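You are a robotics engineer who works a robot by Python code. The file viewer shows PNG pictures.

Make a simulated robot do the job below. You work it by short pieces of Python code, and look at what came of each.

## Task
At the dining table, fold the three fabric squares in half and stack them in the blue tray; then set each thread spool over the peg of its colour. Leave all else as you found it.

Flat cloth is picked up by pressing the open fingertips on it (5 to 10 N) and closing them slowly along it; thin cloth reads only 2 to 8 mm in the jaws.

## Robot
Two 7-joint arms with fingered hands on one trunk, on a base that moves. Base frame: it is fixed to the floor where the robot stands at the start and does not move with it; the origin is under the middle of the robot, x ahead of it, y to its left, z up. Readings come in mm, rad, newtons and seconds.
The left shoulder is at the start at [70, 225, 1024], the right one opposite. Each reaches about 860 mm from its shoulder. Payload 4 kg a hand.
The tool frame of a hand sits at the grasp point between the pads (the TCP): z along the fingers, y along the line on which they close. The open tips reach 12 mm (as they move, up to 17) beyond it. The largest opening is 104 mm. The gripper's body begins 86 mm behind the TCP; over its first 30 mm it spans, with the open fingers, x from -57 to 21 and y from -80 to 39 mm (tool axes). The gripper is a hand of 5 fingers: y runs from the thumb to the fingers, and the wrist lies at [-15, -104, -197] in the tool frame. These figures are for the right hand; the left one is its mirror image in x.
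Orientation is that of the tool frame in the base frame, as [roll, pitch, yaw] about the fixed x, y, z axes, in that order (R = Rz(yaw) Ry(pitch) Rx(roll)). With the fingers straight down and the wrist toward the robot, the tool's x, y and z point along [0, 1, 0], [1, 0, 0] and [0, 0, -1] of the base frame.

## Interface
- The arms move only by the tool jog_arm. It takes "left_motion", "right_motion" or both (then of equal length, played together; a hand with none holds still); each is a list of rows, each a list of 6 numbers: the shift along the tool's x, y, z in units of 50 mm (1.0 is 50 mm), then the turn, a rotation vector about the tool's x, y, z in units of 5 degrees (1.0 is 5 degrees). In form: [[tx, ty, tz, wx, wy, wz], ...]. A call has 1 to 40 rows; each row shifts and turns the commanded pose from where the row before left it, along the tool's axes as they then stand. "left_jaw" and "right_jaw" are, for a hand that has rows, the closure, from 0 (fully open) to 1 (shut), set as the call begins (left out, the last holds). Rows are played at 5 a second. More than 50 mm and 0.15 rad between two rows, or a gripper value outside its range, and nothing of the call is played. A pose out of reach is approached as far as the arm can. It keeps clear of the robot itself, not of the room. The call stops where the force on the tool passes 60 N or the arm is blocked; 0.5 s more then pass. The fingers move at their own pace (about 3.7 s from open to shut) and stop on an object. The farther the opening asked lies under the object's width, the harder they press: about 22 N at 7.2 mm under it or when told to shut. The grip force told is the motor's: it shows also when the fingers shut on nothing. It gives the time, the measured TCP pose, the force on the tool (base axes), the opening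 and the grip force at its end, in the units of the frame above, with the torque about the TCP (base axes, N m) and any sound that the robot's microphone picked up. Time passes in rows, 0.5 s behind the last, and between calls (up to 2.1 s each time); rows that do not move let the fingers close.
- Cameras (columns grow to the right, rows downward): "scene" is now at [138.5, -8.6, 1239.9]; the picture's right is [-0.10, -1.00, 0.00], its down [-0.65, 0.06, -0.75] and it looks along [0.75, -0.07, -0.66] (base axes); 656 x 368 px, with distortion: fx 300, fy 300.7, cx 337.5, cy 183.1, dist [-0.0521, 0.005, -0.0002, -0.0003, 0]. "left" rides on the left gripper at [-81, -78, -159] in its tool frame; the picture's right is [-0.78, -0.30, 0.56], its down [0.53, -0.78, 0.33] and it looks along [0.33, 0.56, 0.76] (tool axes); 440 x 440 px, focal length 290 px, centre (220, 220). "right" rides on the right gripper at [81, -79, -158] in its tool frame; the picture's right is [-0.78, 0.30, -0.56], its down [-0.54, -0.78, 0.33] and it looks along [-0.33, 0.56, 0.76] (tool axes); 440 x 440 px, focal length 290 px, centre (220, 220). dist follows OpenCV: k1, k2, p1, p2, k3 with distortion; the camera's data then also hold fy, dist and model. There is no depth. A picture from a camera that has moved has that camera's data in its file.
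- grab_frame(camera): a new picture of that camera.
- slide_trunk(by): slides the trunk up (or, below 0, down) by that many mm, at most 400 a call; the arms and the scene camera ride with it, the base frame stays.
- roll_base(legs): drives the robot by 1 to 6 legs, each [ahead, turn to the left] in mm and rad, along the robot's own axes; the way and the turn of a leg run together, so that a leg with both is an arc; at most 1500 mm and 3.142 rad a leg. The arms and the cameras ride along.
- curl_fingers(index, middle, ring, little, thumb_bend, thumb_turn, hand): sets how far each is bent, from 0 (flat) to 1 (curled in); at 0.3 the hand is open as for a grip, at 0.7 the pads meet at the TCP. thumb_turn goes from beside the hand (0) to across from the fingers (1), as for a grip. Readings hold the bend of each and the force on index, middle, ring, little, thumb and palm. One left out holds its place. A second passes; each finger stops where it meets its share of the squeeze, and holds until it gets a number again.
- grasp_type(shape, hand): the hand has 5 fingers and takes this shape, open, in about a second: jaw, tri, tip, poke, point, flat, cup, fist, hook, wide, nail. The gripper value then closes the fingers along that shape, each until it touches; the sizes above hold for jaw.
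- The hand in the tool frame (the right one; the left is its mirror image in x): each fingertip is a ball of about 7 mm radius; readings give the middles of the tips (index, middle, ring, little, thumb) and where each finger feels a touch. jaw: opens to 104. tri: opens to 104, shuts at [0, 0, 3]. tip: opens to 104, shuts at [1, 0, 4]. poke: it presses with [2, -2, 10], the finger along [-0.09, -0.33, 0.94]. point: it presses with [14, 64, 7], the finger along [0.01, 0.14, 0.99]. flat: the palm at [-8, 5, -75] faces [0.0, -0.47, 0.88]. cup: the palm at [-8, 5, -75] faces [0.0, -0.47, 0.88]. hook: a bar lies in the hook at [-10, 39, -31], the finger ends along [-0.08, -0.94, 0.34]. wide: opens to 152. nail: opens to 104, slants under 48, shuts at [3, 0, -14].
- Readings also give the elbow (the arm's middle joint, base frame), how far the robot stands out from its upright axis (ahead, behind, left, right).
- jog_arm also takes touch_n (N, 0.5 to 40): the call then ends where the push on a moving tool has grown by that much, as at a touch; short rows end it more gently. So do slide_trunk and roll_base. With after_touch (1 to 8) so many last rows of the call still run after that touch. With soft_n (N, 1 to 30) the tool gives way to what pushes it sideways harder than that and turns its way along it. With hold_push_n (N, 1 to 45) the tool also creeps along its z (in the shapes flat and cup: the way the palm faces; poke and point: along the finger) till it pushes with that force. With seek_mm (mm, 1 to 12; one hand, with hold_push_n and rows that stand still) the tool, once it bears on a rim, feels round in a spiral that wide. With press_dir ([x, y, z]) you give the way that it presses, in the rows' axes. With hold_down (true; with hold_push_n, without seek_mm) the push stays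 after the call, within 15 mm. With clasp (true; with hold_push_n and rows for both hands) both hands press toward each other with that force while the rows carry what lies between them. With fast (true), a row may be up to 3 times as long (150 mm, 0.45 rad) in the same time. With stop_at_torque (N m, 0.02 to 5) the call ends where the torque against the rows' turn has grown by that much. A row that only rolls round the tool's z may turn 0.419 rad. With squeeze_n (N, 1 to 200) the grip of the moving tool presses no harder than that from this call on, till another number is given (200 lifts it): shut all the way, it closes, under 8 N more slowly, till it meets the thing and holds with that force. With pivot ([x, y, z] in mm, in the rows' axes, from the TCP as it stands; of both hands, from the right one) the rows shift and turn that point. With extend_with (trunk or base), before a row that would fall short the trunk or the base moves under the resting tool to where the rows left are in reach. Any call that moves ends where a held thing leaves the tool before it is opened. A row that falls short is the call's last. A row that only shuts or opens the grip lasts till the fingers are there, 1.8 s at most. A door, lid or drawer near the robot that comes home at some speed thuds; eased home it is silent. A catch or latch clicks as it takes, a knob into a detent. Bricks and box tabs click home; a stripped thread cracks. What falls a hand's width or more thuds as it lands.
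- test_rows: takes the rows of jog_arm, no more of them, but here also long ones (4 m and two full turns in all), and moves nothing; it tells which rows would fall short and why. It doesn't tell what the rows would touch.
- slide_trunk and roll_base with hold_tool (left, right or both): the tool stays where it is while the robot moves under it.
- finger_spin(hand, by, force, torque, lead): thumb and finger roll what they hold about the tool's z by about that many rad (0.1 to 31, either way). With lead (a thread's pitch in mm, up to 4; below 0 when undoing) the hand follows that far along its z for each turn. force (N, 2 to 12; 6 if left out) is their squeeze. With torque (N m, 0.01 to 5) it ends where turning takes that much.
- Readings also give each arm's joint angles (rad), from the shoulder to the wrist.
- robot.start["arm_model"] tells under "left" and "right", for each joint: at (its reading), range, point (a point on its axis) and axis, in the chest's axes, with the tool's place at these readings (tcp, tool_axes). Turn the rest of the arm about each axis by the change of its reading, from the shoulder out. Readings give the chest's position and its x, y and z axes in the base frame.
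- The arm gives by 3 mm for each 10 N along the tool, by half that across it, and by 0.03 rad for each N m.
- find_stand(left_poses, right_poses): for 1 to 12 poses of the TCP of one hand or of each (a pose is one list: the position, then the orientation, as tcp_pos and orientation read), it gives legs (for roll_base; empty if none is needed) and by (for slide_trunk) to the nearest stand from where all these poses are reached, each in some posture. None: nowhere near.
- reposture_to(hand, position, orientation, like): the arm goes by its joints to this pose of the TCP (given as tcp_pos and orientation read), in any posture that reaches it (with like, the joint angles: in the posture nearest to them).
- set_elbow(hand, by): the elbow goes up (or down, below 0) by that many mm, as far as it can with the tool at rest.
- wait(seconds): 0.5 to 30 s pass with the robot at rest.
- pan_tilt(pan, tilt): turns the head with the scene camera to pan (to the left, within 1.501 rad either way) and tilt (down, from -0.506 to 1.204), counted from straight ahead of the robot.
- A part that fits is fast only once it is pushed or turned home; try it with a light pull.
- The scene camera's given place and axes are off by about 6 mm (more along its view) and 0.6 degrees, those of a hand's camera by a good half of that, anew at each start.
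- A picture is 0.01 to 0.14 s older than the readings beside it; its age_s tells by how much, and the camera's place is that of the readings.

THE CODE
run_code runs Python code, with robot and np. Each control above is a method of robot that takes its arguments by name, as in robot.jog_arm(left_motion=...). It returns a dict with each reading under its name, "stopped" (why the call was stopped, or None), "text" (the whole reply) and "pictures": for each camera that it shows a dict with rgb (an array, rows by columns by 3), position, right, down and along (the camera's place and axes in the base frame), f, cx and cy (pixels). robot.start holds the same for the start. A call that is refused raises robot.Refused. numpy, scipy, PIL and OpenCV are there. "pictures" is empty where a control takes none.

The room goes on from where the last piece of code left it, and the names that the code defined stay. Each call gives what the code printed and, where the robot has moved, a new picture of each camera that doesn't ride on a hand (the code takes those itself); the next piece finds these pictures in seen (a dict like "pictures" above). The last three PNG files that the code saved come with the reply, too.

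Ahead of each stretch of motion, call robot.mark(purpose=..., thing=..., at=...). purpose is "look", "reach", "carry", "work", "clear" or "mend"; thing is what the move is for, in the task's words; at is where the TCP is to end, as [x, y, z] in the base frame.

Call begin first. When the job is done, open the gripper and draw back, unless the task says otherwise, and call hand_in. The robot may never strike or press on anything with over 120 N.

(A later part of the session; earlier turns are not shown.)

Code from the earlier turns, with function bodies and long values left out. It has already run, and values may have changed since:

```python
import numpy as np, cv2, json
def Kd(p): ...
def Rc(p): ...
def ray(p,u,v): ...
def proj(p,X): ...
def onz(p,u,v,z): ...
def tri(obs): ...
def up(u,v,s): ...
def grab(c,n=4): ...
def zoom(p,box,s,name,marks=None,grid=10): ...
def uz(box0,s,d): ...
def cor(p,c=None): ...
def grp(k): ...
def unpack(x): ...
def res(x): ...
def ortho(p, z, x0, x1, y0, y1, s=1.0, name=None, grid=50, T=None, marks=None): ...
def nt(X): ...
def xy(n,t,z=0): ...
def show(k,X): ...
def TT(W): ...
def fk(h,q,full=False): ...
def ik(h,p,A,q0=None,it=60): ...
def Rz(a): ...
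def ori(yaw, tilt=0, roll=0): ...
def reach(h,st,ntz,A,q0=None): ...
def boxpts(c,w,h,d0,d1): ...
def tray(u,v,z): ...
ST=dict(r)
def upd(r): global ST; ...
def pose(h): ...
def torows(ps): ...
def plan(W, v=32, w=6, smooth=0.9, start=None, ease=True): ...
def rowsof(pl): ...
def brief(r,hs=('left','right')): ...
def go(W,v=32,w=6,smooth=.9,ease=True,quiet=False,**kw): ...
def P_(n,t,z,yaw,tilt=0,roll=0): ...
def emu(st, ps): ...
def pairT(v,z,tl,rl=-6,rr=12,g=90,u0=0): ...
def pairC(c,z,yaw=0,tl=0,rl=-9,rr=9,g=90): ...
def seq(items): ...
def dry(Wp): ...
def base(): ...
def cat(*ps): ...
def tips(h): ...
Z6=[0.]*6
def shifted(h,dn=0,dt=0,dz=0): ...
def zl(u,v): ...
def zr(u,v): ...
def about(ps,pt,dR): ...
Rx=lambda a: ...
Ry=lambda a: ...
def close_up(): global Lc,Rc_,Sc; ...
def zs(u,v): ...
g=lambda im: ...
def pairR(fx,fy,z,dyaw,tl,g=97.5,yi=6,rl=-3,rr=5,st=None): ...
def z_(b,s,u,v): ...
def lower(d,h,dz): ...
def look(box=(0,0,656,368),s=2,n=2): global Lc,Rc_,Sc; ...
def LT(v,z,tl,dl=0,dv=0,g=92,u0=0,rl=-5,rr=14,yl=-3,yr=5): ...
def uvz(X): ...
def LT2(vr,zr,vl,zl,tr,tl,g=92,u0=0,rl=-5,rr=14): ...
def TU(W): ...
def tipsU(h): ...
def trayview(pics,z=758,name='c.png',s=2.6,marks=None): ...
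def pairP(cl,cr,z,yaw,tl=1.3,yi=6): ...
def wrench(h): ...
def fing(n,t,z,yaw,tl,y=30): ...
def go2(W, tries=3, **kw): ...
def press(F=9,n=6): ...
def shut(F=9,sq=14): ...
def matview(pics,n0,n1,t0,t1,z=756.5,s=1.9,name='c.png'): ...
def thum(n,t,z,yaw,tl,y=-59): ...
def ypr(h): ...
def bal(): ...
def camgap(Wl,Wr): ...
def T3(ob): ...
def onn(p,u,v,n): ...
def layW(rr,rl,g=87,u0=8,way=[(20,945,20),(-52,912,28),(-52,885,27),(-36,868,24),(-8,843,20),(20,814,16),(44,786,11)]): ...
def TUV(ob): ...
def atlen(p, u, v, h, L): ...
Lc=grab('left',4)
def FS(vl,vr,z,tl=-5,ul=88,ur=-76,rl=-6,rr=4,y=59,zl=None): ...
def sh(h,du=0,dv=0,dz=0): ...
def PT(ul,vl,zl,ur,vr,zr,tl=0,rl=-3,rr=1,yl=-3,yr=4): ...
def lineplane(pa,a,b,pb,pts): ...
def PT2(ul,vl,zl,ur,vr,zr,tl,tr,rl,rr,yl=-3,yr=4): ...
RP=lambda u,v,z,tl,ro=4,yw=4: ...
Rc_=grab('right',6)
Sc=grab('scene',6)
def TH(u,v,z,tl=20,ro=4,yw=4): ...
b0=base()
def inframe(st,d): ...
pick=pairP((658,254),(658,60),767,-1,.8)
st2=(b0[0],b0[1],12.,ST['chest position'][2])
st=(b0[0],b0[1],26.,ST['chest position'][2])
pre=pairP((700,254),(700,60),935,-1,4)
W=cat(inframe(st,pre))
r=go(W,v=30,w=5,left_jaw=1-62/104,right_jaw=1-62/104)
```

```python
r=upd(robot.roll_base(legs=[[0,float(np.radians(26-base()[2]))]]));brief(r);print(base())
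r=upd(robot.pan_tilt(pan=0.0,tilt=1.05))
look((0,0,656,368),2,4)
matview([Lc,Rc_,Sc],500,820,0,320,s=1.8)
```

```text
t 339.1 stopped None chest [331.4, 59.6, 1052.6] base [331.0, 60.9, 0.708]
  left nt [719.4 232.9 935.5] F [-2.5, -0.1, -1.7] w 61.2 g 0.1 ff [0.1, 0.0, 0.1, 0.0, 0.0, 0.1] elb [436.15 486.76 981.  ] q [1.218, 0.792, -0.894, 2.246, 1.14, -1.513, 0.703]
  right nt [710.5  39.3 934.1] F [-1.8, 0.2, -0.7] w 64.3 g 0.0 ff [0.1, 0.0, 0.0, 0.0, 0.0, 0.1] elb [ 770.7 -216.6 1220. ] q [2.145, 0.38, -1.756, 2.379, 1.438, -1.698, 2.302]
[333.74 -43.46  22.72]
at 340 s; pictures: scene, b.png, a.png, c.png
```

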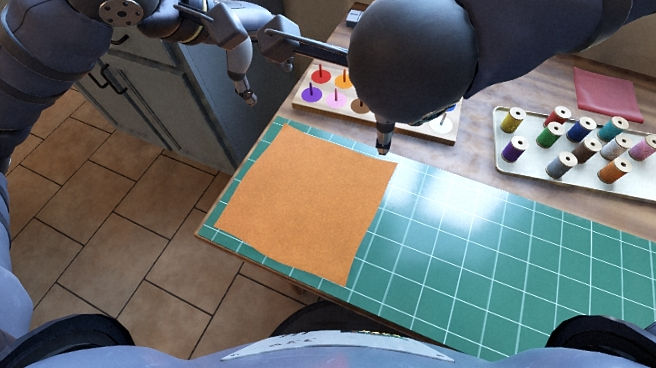

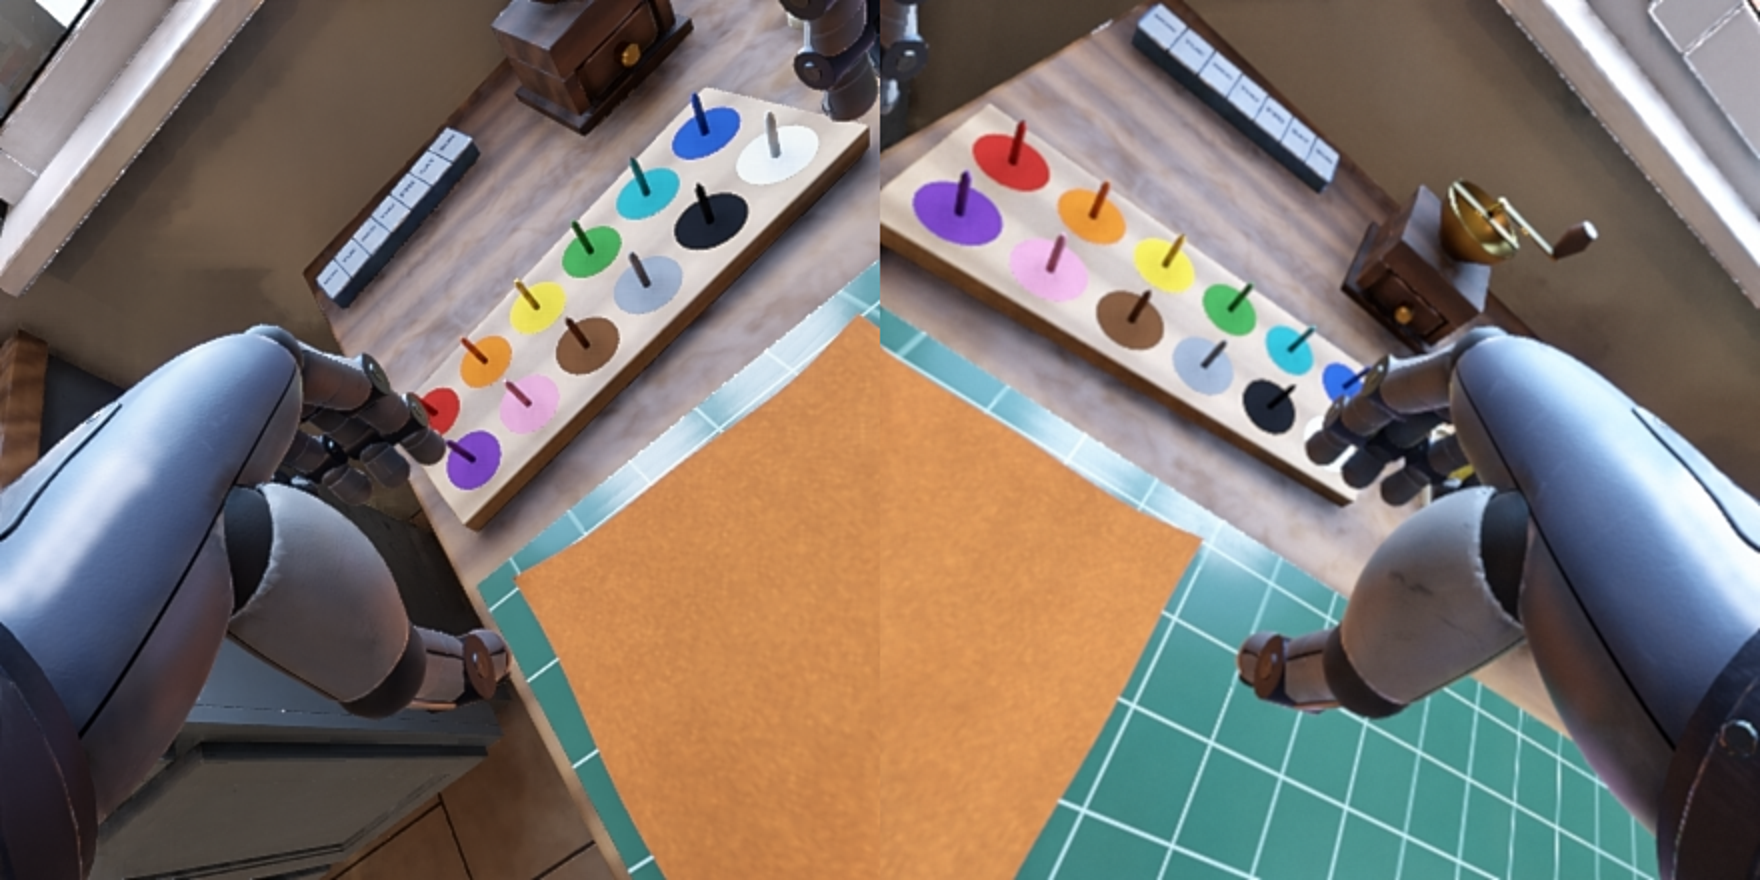

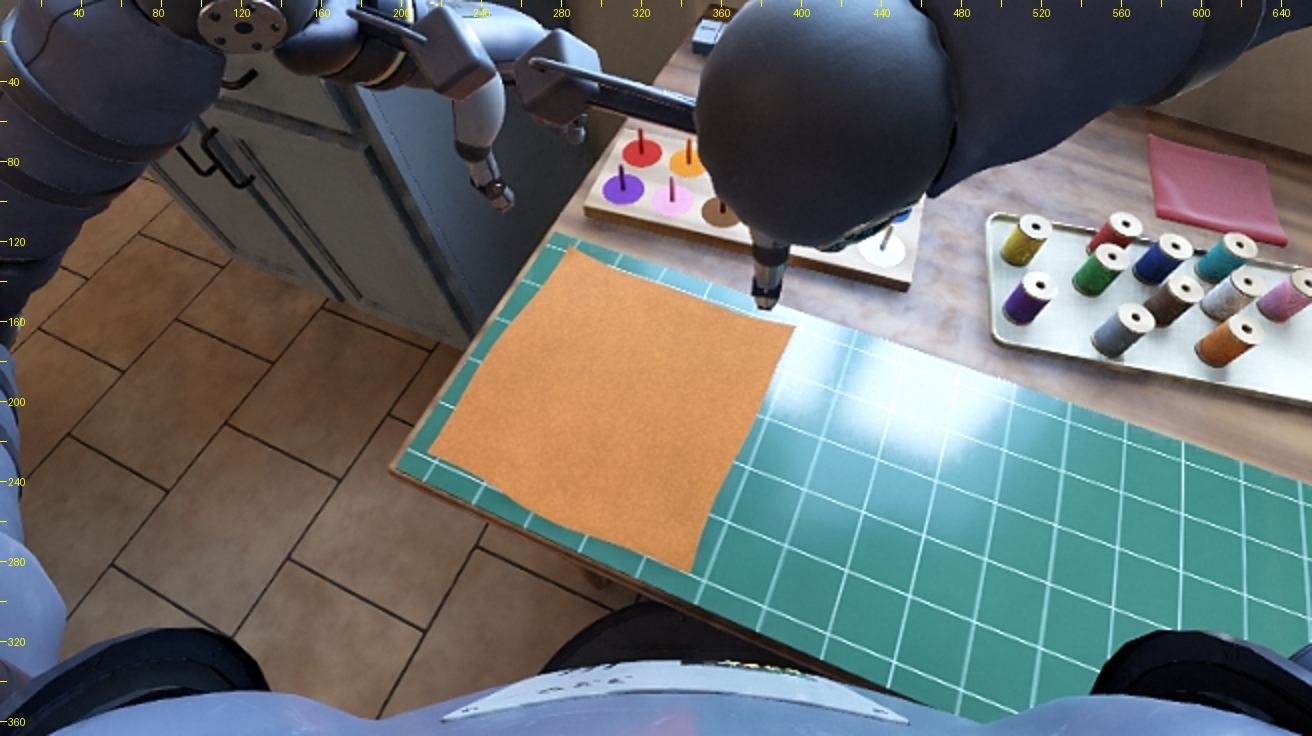

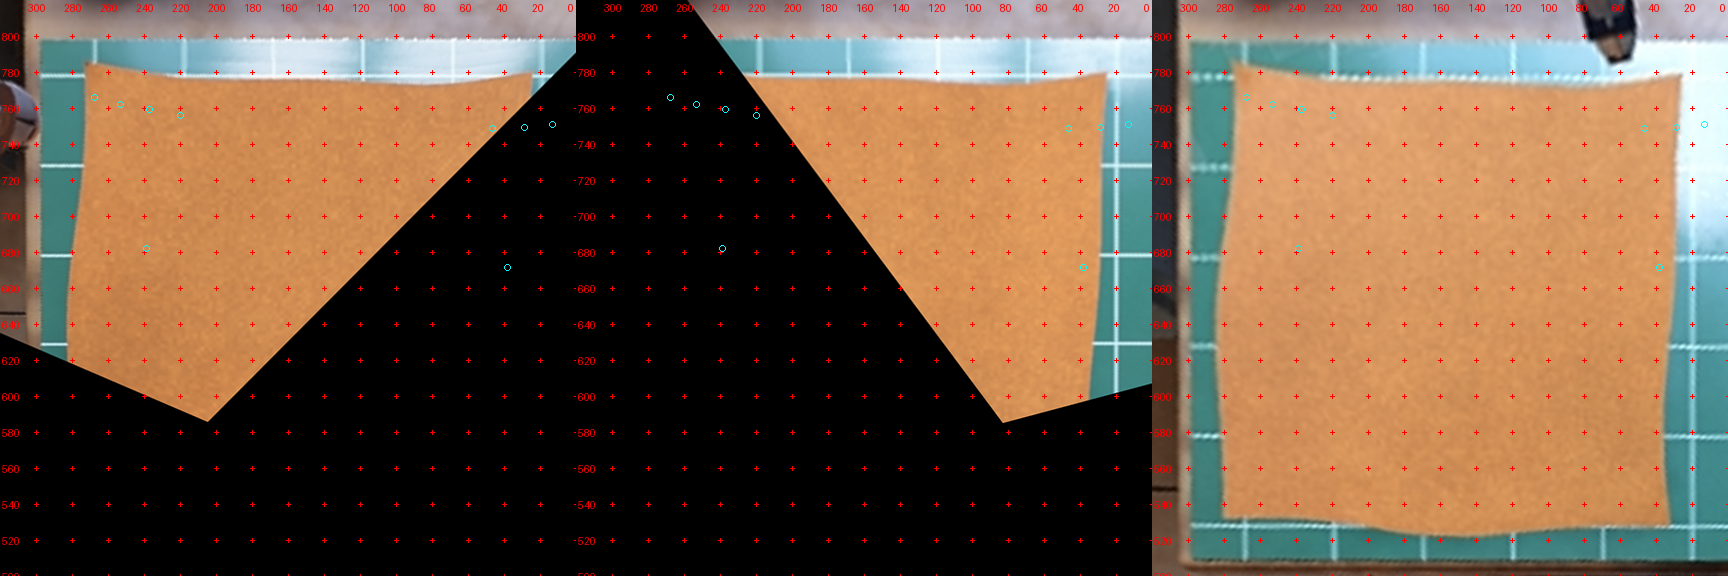

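```python
PEG_L,PEG_R,SP_S=Lc,Rc_,Sc
cl=(656,253);cr=(650,59)
W=cat(pairP((664,253),(658,59),830,-2,1),pairP(cl,cr,785,-2,.8),pairP(cl,cr,768.5,-2,.8));r=dry(W)
if 'every row' in r['text']:
    r=go(W,v=[26,18,8],w=3);print(ypr('left'),ypr('right'))
    w0={h:wrench(h) for h in('left','right')};T0={h:w0[h][1] for h in w0}
    o=press(8.5,6)
    look((180,100,420,300),4)
```

```text
['every row is in reach']
t 343.1 stopped None chest [331.5, 59.6, 1053.1] base [331.0, 60.9, 0.708]
  left nt [656.  253.6 768.6] F [-1.9, 1.0, -0.6] w 61.2 g 0.1 ff [0.1, 0.1, 0.0, 0.1, 0.0, 0.1] elb [326.33 494.8  928.  ] q [0.761, 1.035, -1.035, 2.386, 0.749, -1.197, 0.726]
  right nt [649.9  59.5 768.6] F [0.8, -0.4, -0.2] w 64.3 g 0.0 ff [0.1, 0.0, 0.0, 0.0, 0.1, 0.0] elb [ 783.68  -94.71 1112.  ] q [1.778, 0.04, -2.061, 2.358, 1.07, -1.681, 2.704]
  > left joints allow a turn about the tool's z of: [3.84, -0.873]
  > right joints allow a turn about the tool's z of: [0.524, -5.585]
(np.float64(-7.92), np.float64(0.89), np.float64(-0.23)) (np.float64(4.17), np.float64(0.89), np.float64(0.17))
t 344.8 stopped None chest [330.5, 58.8, 1053.0] base [331.0, 60.9, 0.708]
  left nt [655.3 252.5 766.7] F [-4.3, 1.3, 8.4] w 60.5 g 4.6 ff [0.0, 0.1, 0.0, 0.0, 0.0, 0.0] elb [328.24 494.19 926.  ] q [0.761, 1.028, -1.038, 2.381, 0.747, -1.204, 0.723]
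  right nt [649.5  59.8 767. ] F [1.1, -0.5, 7.1] w 63.2 g 0.1 ff [0.0, 0.0, 0.0, 0.0, 0.0, 0.0] elb [ 784.63  -95.02 1110.  ] q [1.773, 0.044, -2.063, 2.354, 1.065, -1.676, 2.7]
  > left_mean force: [-1.89, 1.59, 7.76]
  > right_mean force: [0.93, -0.17, 7.2]
  > left joints allow a turn about the tool's z of: [3.84, -0.873]
  > right joints allow a turn about the tool's z of: [0.524, -5.585]
left dF [ 0.68 -2.23 -9.01] dT [0.56 0.   0.08] centre of push y -62
right dF [-0.17  0.33 -7.3 ] dT [ 0.04  0.05 -0.04] centre of push y -6
[763.02 762.3  766.03 778.52 763.06] [764.11 763.12 767.46 778.9  763.  ]
at 345 s; pictures: scene, b.png, a.png
```

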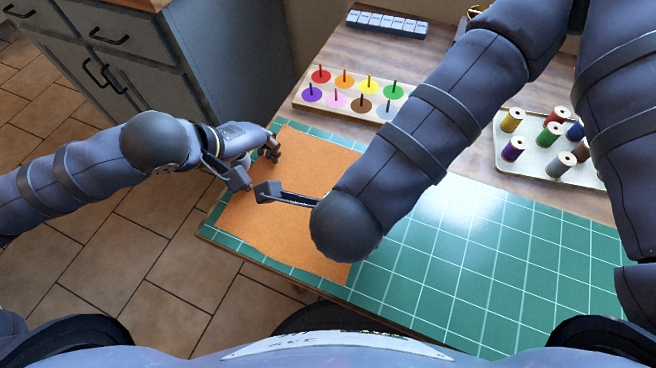

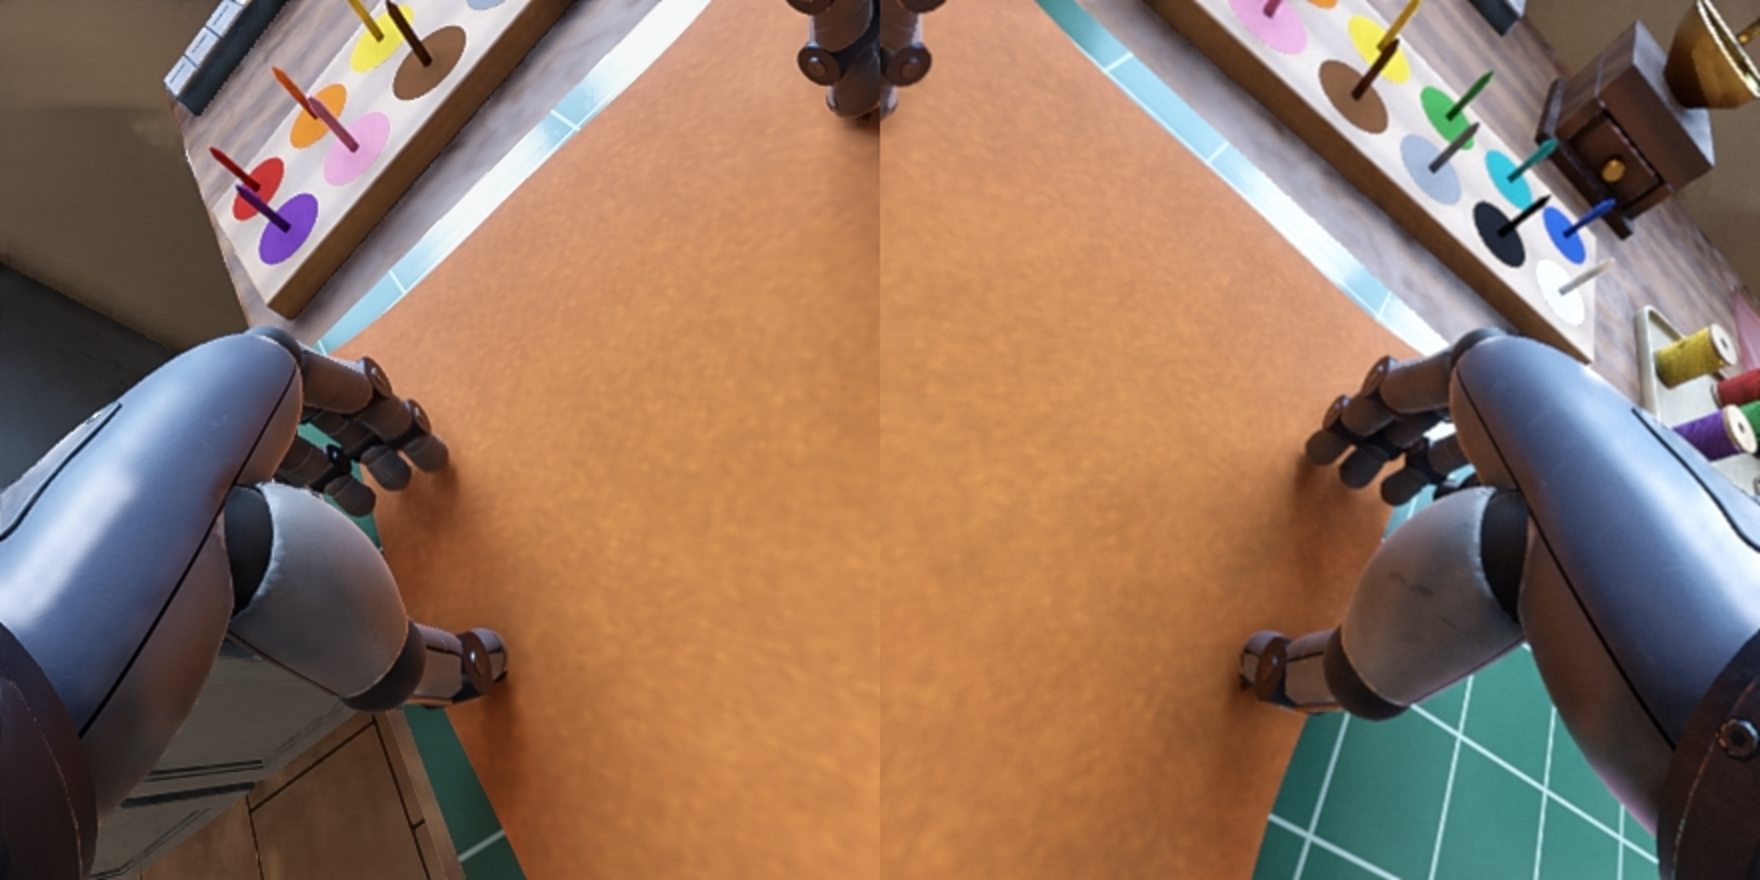

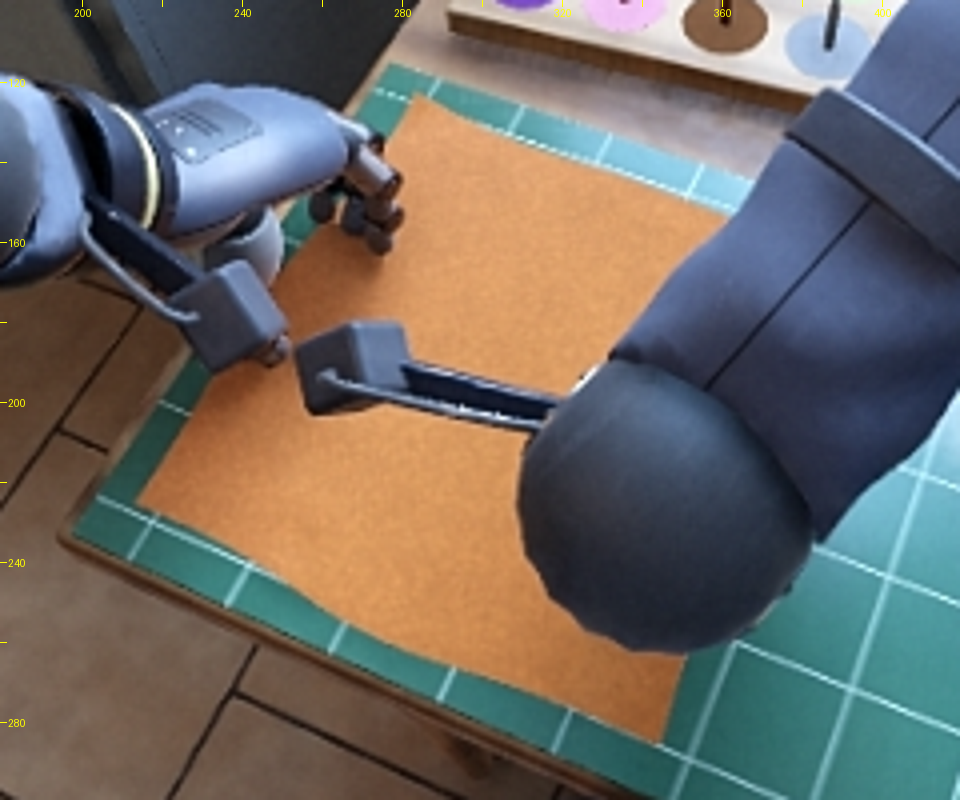

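```python
PEG_L2,PEG_R2=Lc,Rc_
robot.mark(purpose='work',thing='orange fabric square',at=list(xy(669,59,767).round()))
rl=[[0,.056,0,.05,0,0]]+[[0,.056,0,0,0,0]]*6+[Z6];rr=[[0,.056,0,-.04,0,0]]+[[0,.056,0,0,0,0]]*6+[Z6]
r=upd(robot.jog_arm(left_motion=rl,right_motion=rr,left_jaw=1-24/104,right_jaw=1-24/104,hold_push_n=8,squeeze_n=14));brief(r);bal()
print(tips('left'),tips('right'))
look((180,100,420,300),4)
matview([Lc,Rc_,Sc],500,820,0,320,s=1.8)
```

```text
t 347.1 stopped None chest [330.1, 58.6, 1053.1] base [330.9, 60.9, 0.708]
  left nt [675.7 249.5 764.8] F [-2.9, 0.2, 9.2] w 19.0 g 1.1 ff [0.1, 0.1, 0.0, 0.0, 0.2, 0.1] elb [345.37 488.67 917.  ] q [0.78, 0.967, -1.045, 2.321, 0.74, -1.211, 0.703]
  right nt [668.2  61.2 765.3] F [-1.1, 0.4, 7.9] w 19.0 g 2.5 ff [0.1, 0.0, 0.1, 0.1, 0.1, 0.0] elb [ 789.52 -109.2  1113.  ] q [1.784, 0.089, -2.087, 2.334, 1.03, -1.641, 2.646]
  > left joints allow a turn about the tool's z of: [3.84, -1.92]
  > right joints allow a turn about the tool's z of: [0.524, -1.745]
left F [ 0.7 -2.6 -9.3] dT [-0.11  0.14  0.02] y 11 (np.float64(-8.15), np.float64(1.12), np.float64(-0.11)) [763.5 762.3 765.4 777.7 764. ]
right F [ 0.8 -0.7 -7.9] dT [-0.12 -0.22  0.03] y 15 (np.float64(4.16), np.float64(1.01), np.float64(0.29)) [764.2 762.4 764.9 777.4 764.8]
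[[685.25 242.11 763.52]
 [690.3  258.16 762.34]
 [690.52 274.9  765.36]
 [694.37 289.42 777.67]
 [665.4  248.9  764.01]] [[678.94  68.18 764.23]
 [682.6   51.31 762.39]
 [680.81  34.02 764.95]
 [684.81  18.71 777.42]
 [656.88  61.06 764.8 ]]
at 347 s; pictures: scene, b.png, a.png, c.png
```

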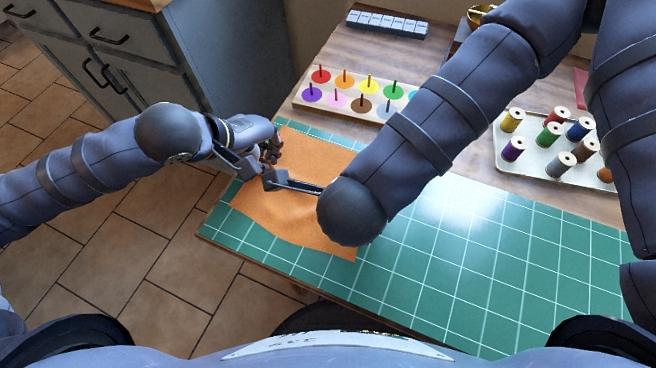

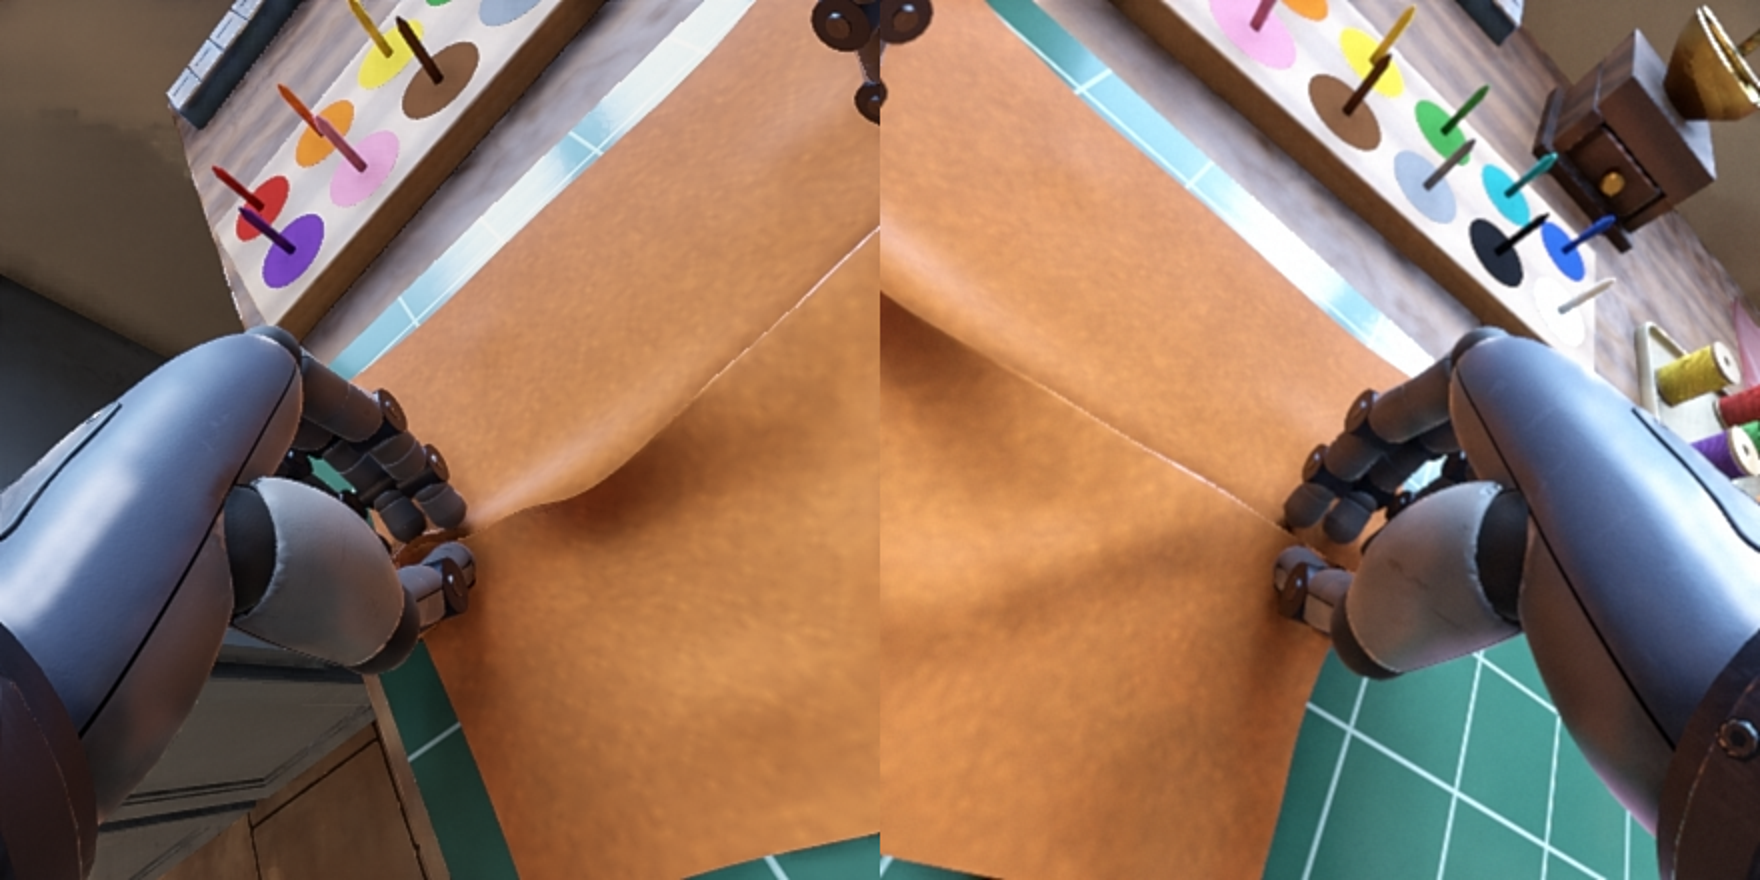

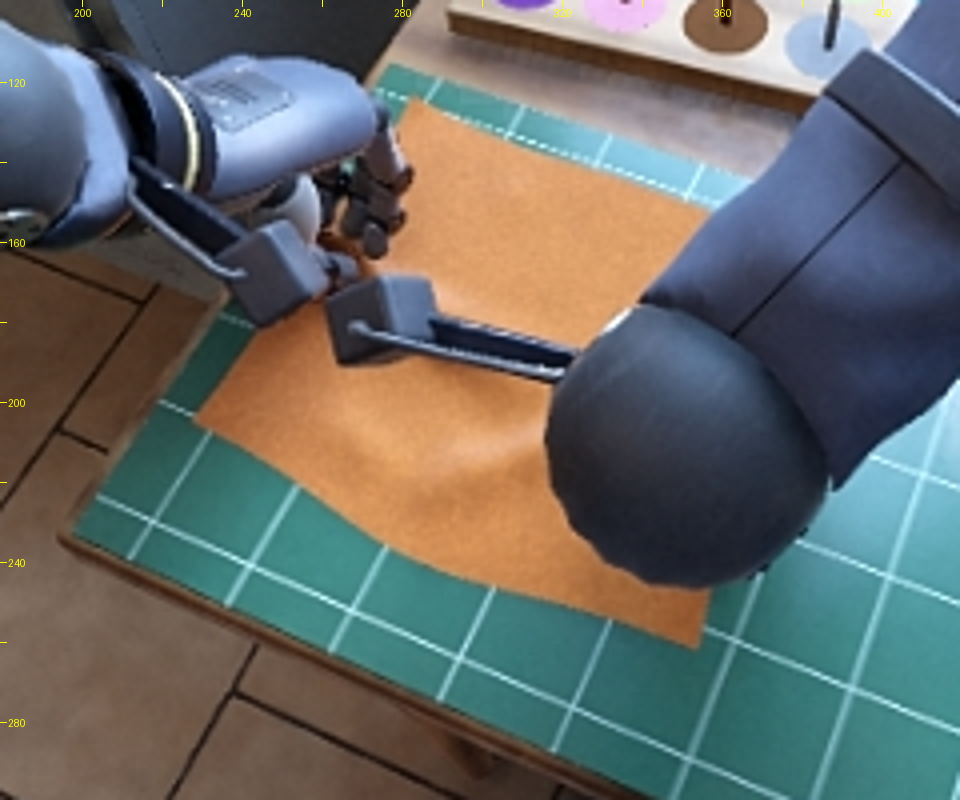

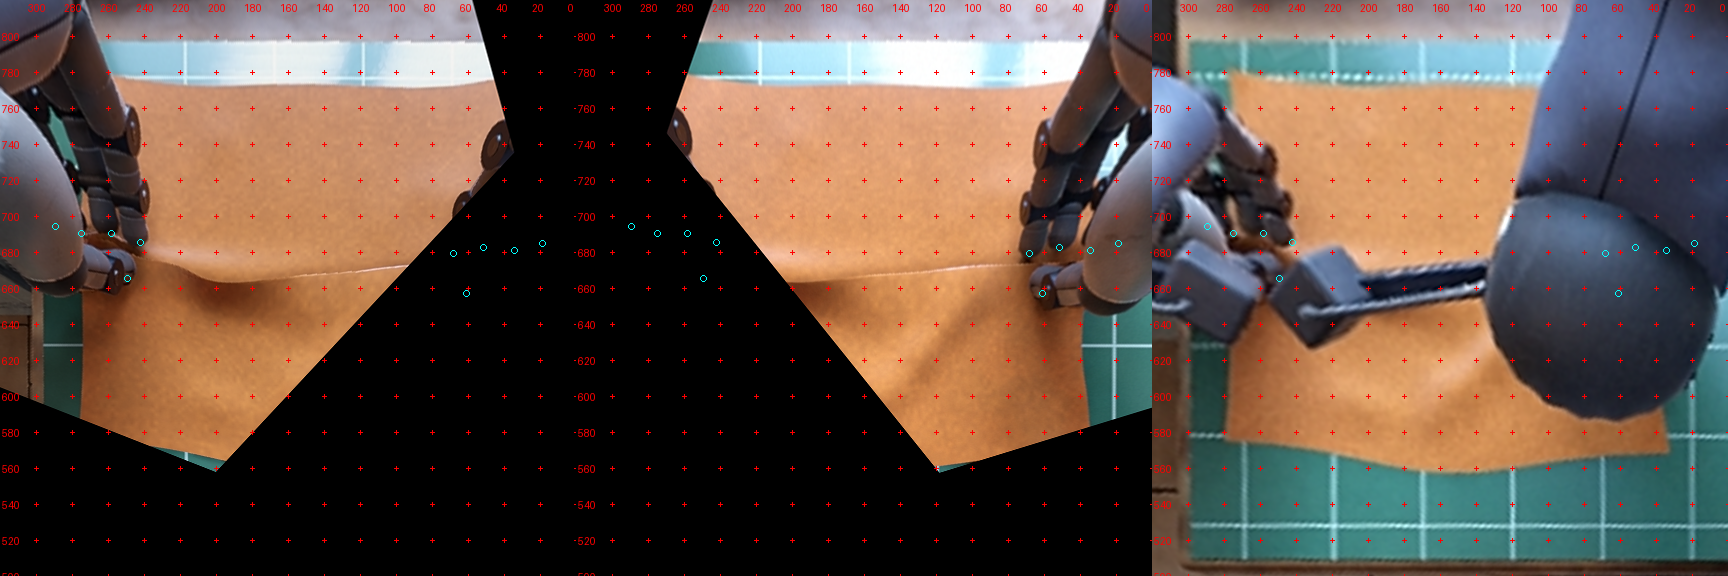

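```python
import inspect
look()
```

```text
at 347 s; pictures: b.png, a.png
```

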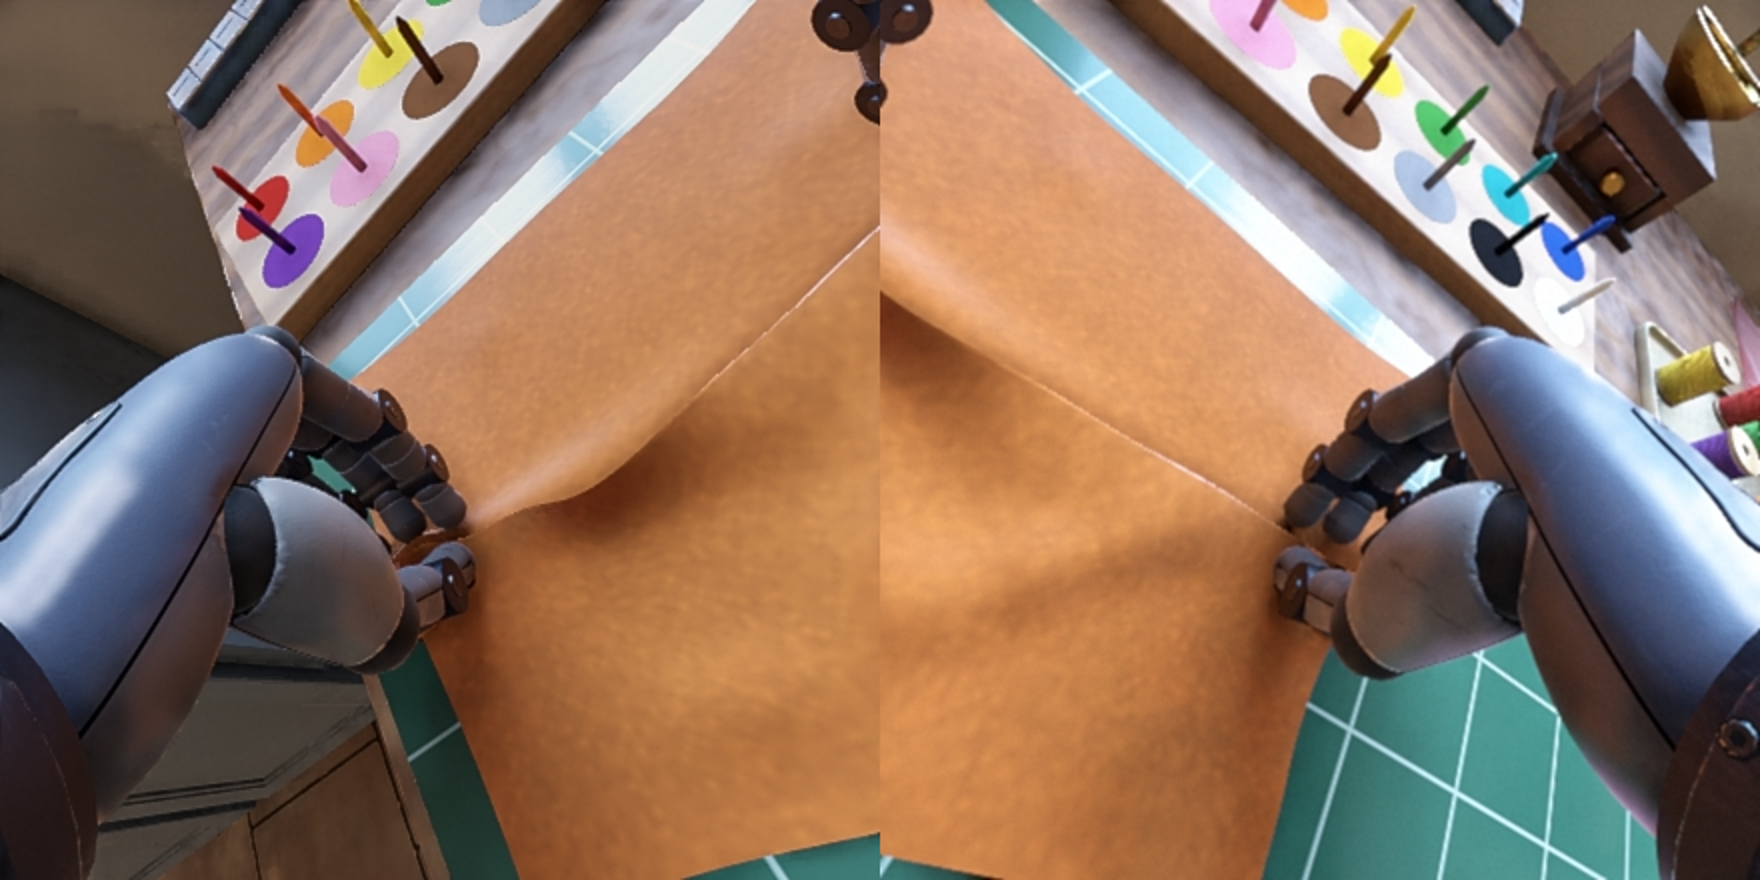

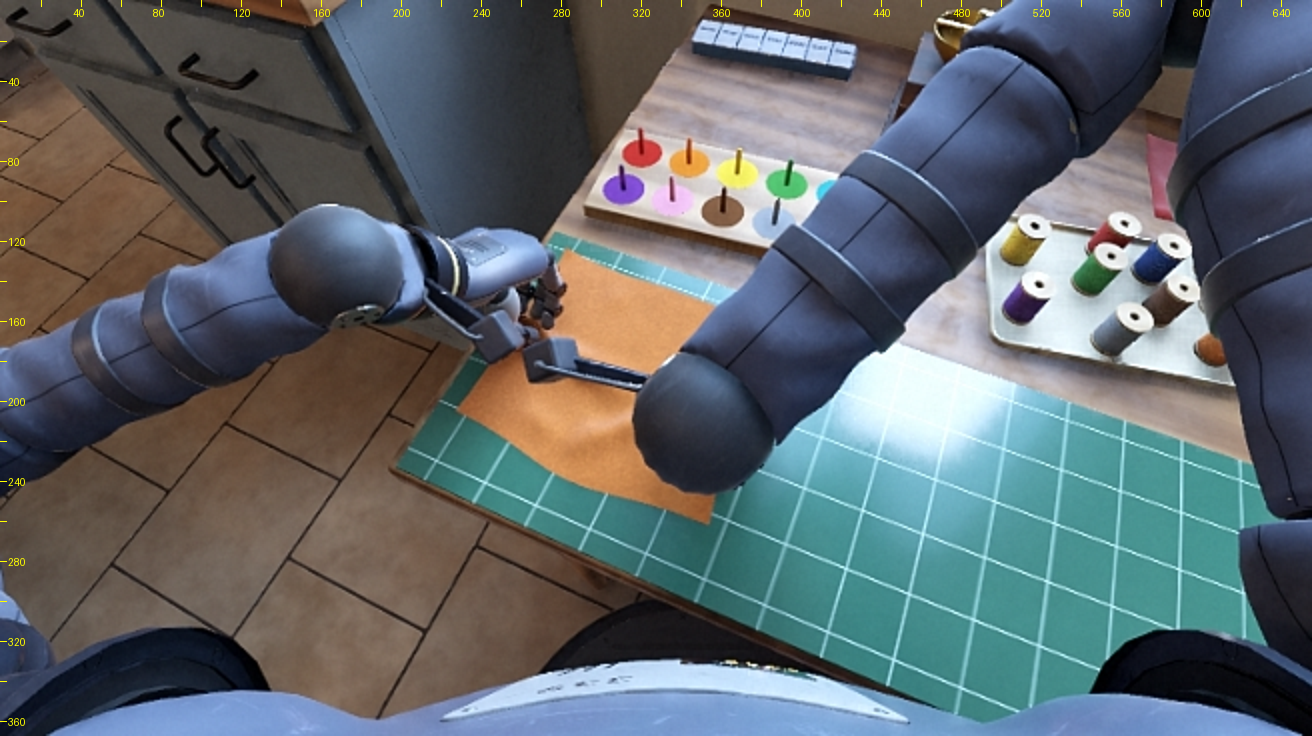

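```python
robot.mark(purpose='work',thing='orange fabric square',at=list(map(float,pose('right')[0])))
shut(F=6,sq=14)
look(box=(180,80,460,280),s=4)
```

```text
t 349.4 stopped None chest [330.8, 58.8, 1053.1] base [331.0, 61.0, 0.708]
  left nt [676.2 249.7 766. ] F [-0.7, -0.4, 6.1] w 5.1 g 14.4 ff [0.1, 0.0, 0.1, 0.0, 0.1, 0.0] elb [345.37 488.67 917.  ] q [0.782, 0.969, -1.042, 2.323, 0.744, -1.215, 0.705]
  right nt [669.5  60.4 766. ] F [-0.9, 0.1, 8.5] w 2.4 g 14.2 ff [0.1, 0.1, 0.0, 0.1, 0.0, 0.1] elb [ 789.22 -110.15 1114.  ] q [1.785, 0.091, -2.087, 2.335, 1.03, -1.646, 2.648]
  > left_mean force: [-1.62, 0.17, 6.24]
  > right_mean force: [-0.84, -0.01, 6.99]
  > left joints allow a turn about the tool's z of: [3.84, -1.92]
  > right joints allow a turn about the tool's z of: [0.524, -1.745]
[[-7.8, 8.5, 2.8], [11.3, 8.0, 3.8], [27.2, 2.3, 1.4], [43.3, 6.2, -12.0], [-0.7, -2.0, 0.0]] [[5.7, 4.9, 3.5], [-11.9, 4.2, 1.7], [-28.3, 3.0, 1.2], [-43.4, 5.2, -12.3], [0.4, -3.5, 0.3]]
at 349 s; pictures: scene, b.png, a.png
```

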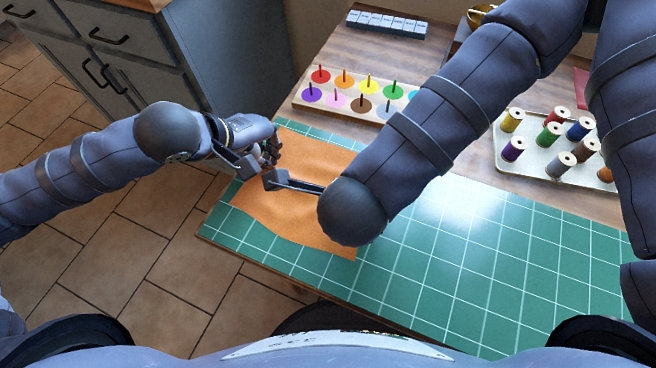

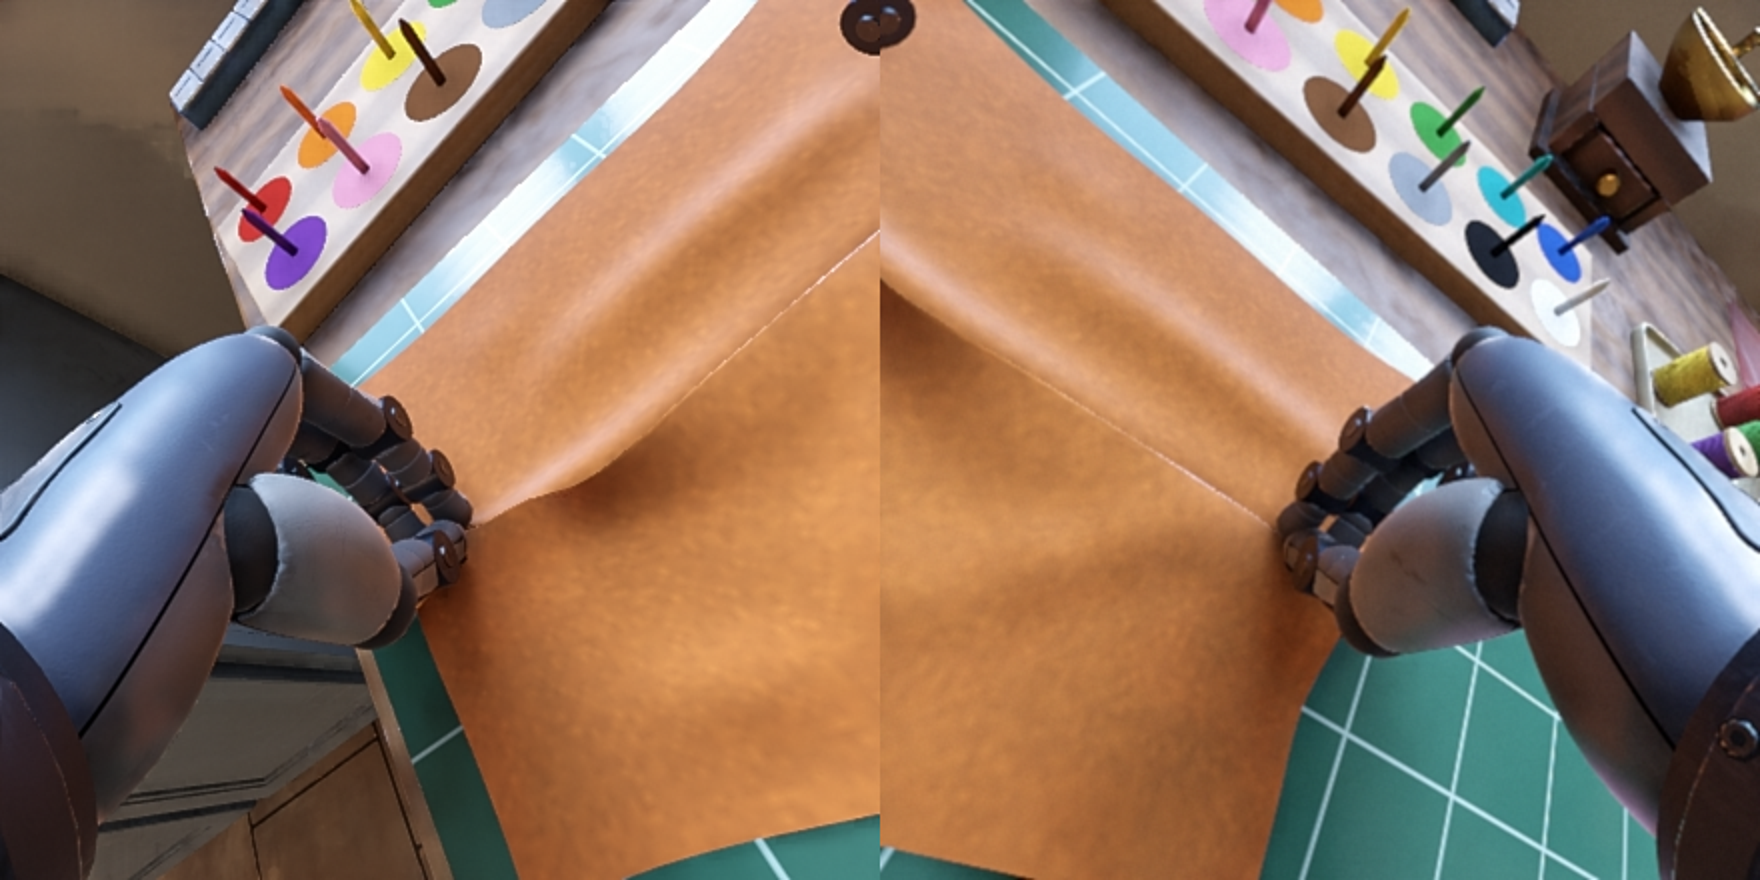

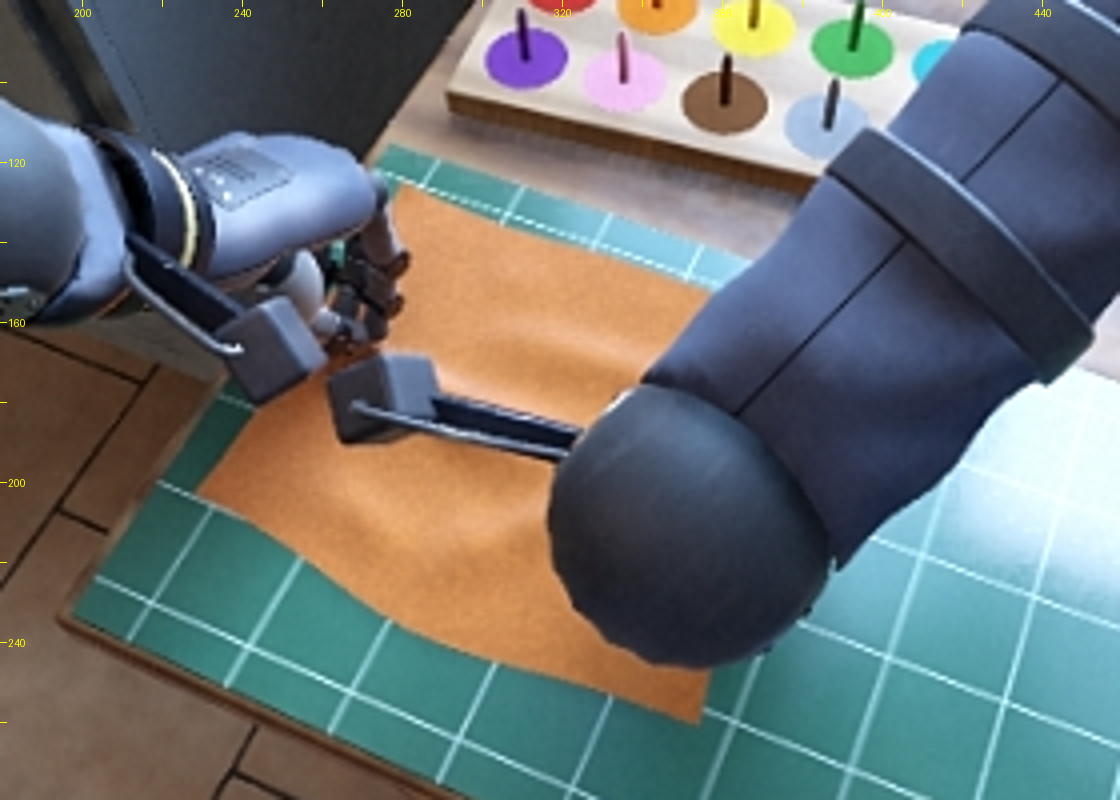

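```python
W={h:[shifted(h,0,0,50)] for h in('left','right')}
robot.mark(purpose='work',thing='orange fabric square',at=list(map(float,W['right'][0][0])))
r=go2(W,v=8);brief(r)
print(ST['left_fingertips'],ST['right_fingertips'])
look(box=(180,80,460,280),s=4)
```

```text
stopped in row 4 (right hand): the held thing left the tool; the commanded pose is now the measured one
t 352.4 stopped None chest [331.3, 59.6, 1052.4] base [331.0, 60.9, 0.708]
  left nt [676.3 250.2 816.1] F [-2.3, -0.1, -0.2] w 2.4 g 14.1 ff [0.0, 0.0, 0.1, 0.0, 0.1, 0.1] elb [360.81 494.21 934.  ] q [0.894, 0.962, -0.976, 2.368, 0.885, -1.33, 0.71]
  right nt [669.5  60.2 816.2] F [0.1, -0.3, -0.9] w 0.0 g 2.9 ff [0.0, 0.0, 0.1, 0.1, 0.1, 0.1] elb [ 793.56 -132.56 1129.  ] q [1.827, 0.162, -1.915, 2.382, 1.147, -1.737, 2.557]
  > left joints allow a turn about the tool's z of: [3.84, -1.92]
  > right joints allow a turn about the tool's z of: [0.524, -0.524]
[[-4.9, 7.0, 4.3], [11.2, 6.0, 3.3], [27.5, 2.3, 0.3], [42.0, 3.9, -11.7], [0.6, 0.7, -1.5]] [[5.8, 5.0, 4.7], [-11.5, 3.3, 3.6], [-27.8, 4.4, 1.2], [-43.6, 5.2, -11.5], [0.7, -4.5, 2.7]]
at 353 s; pictures: scene, b.png, a.png
```

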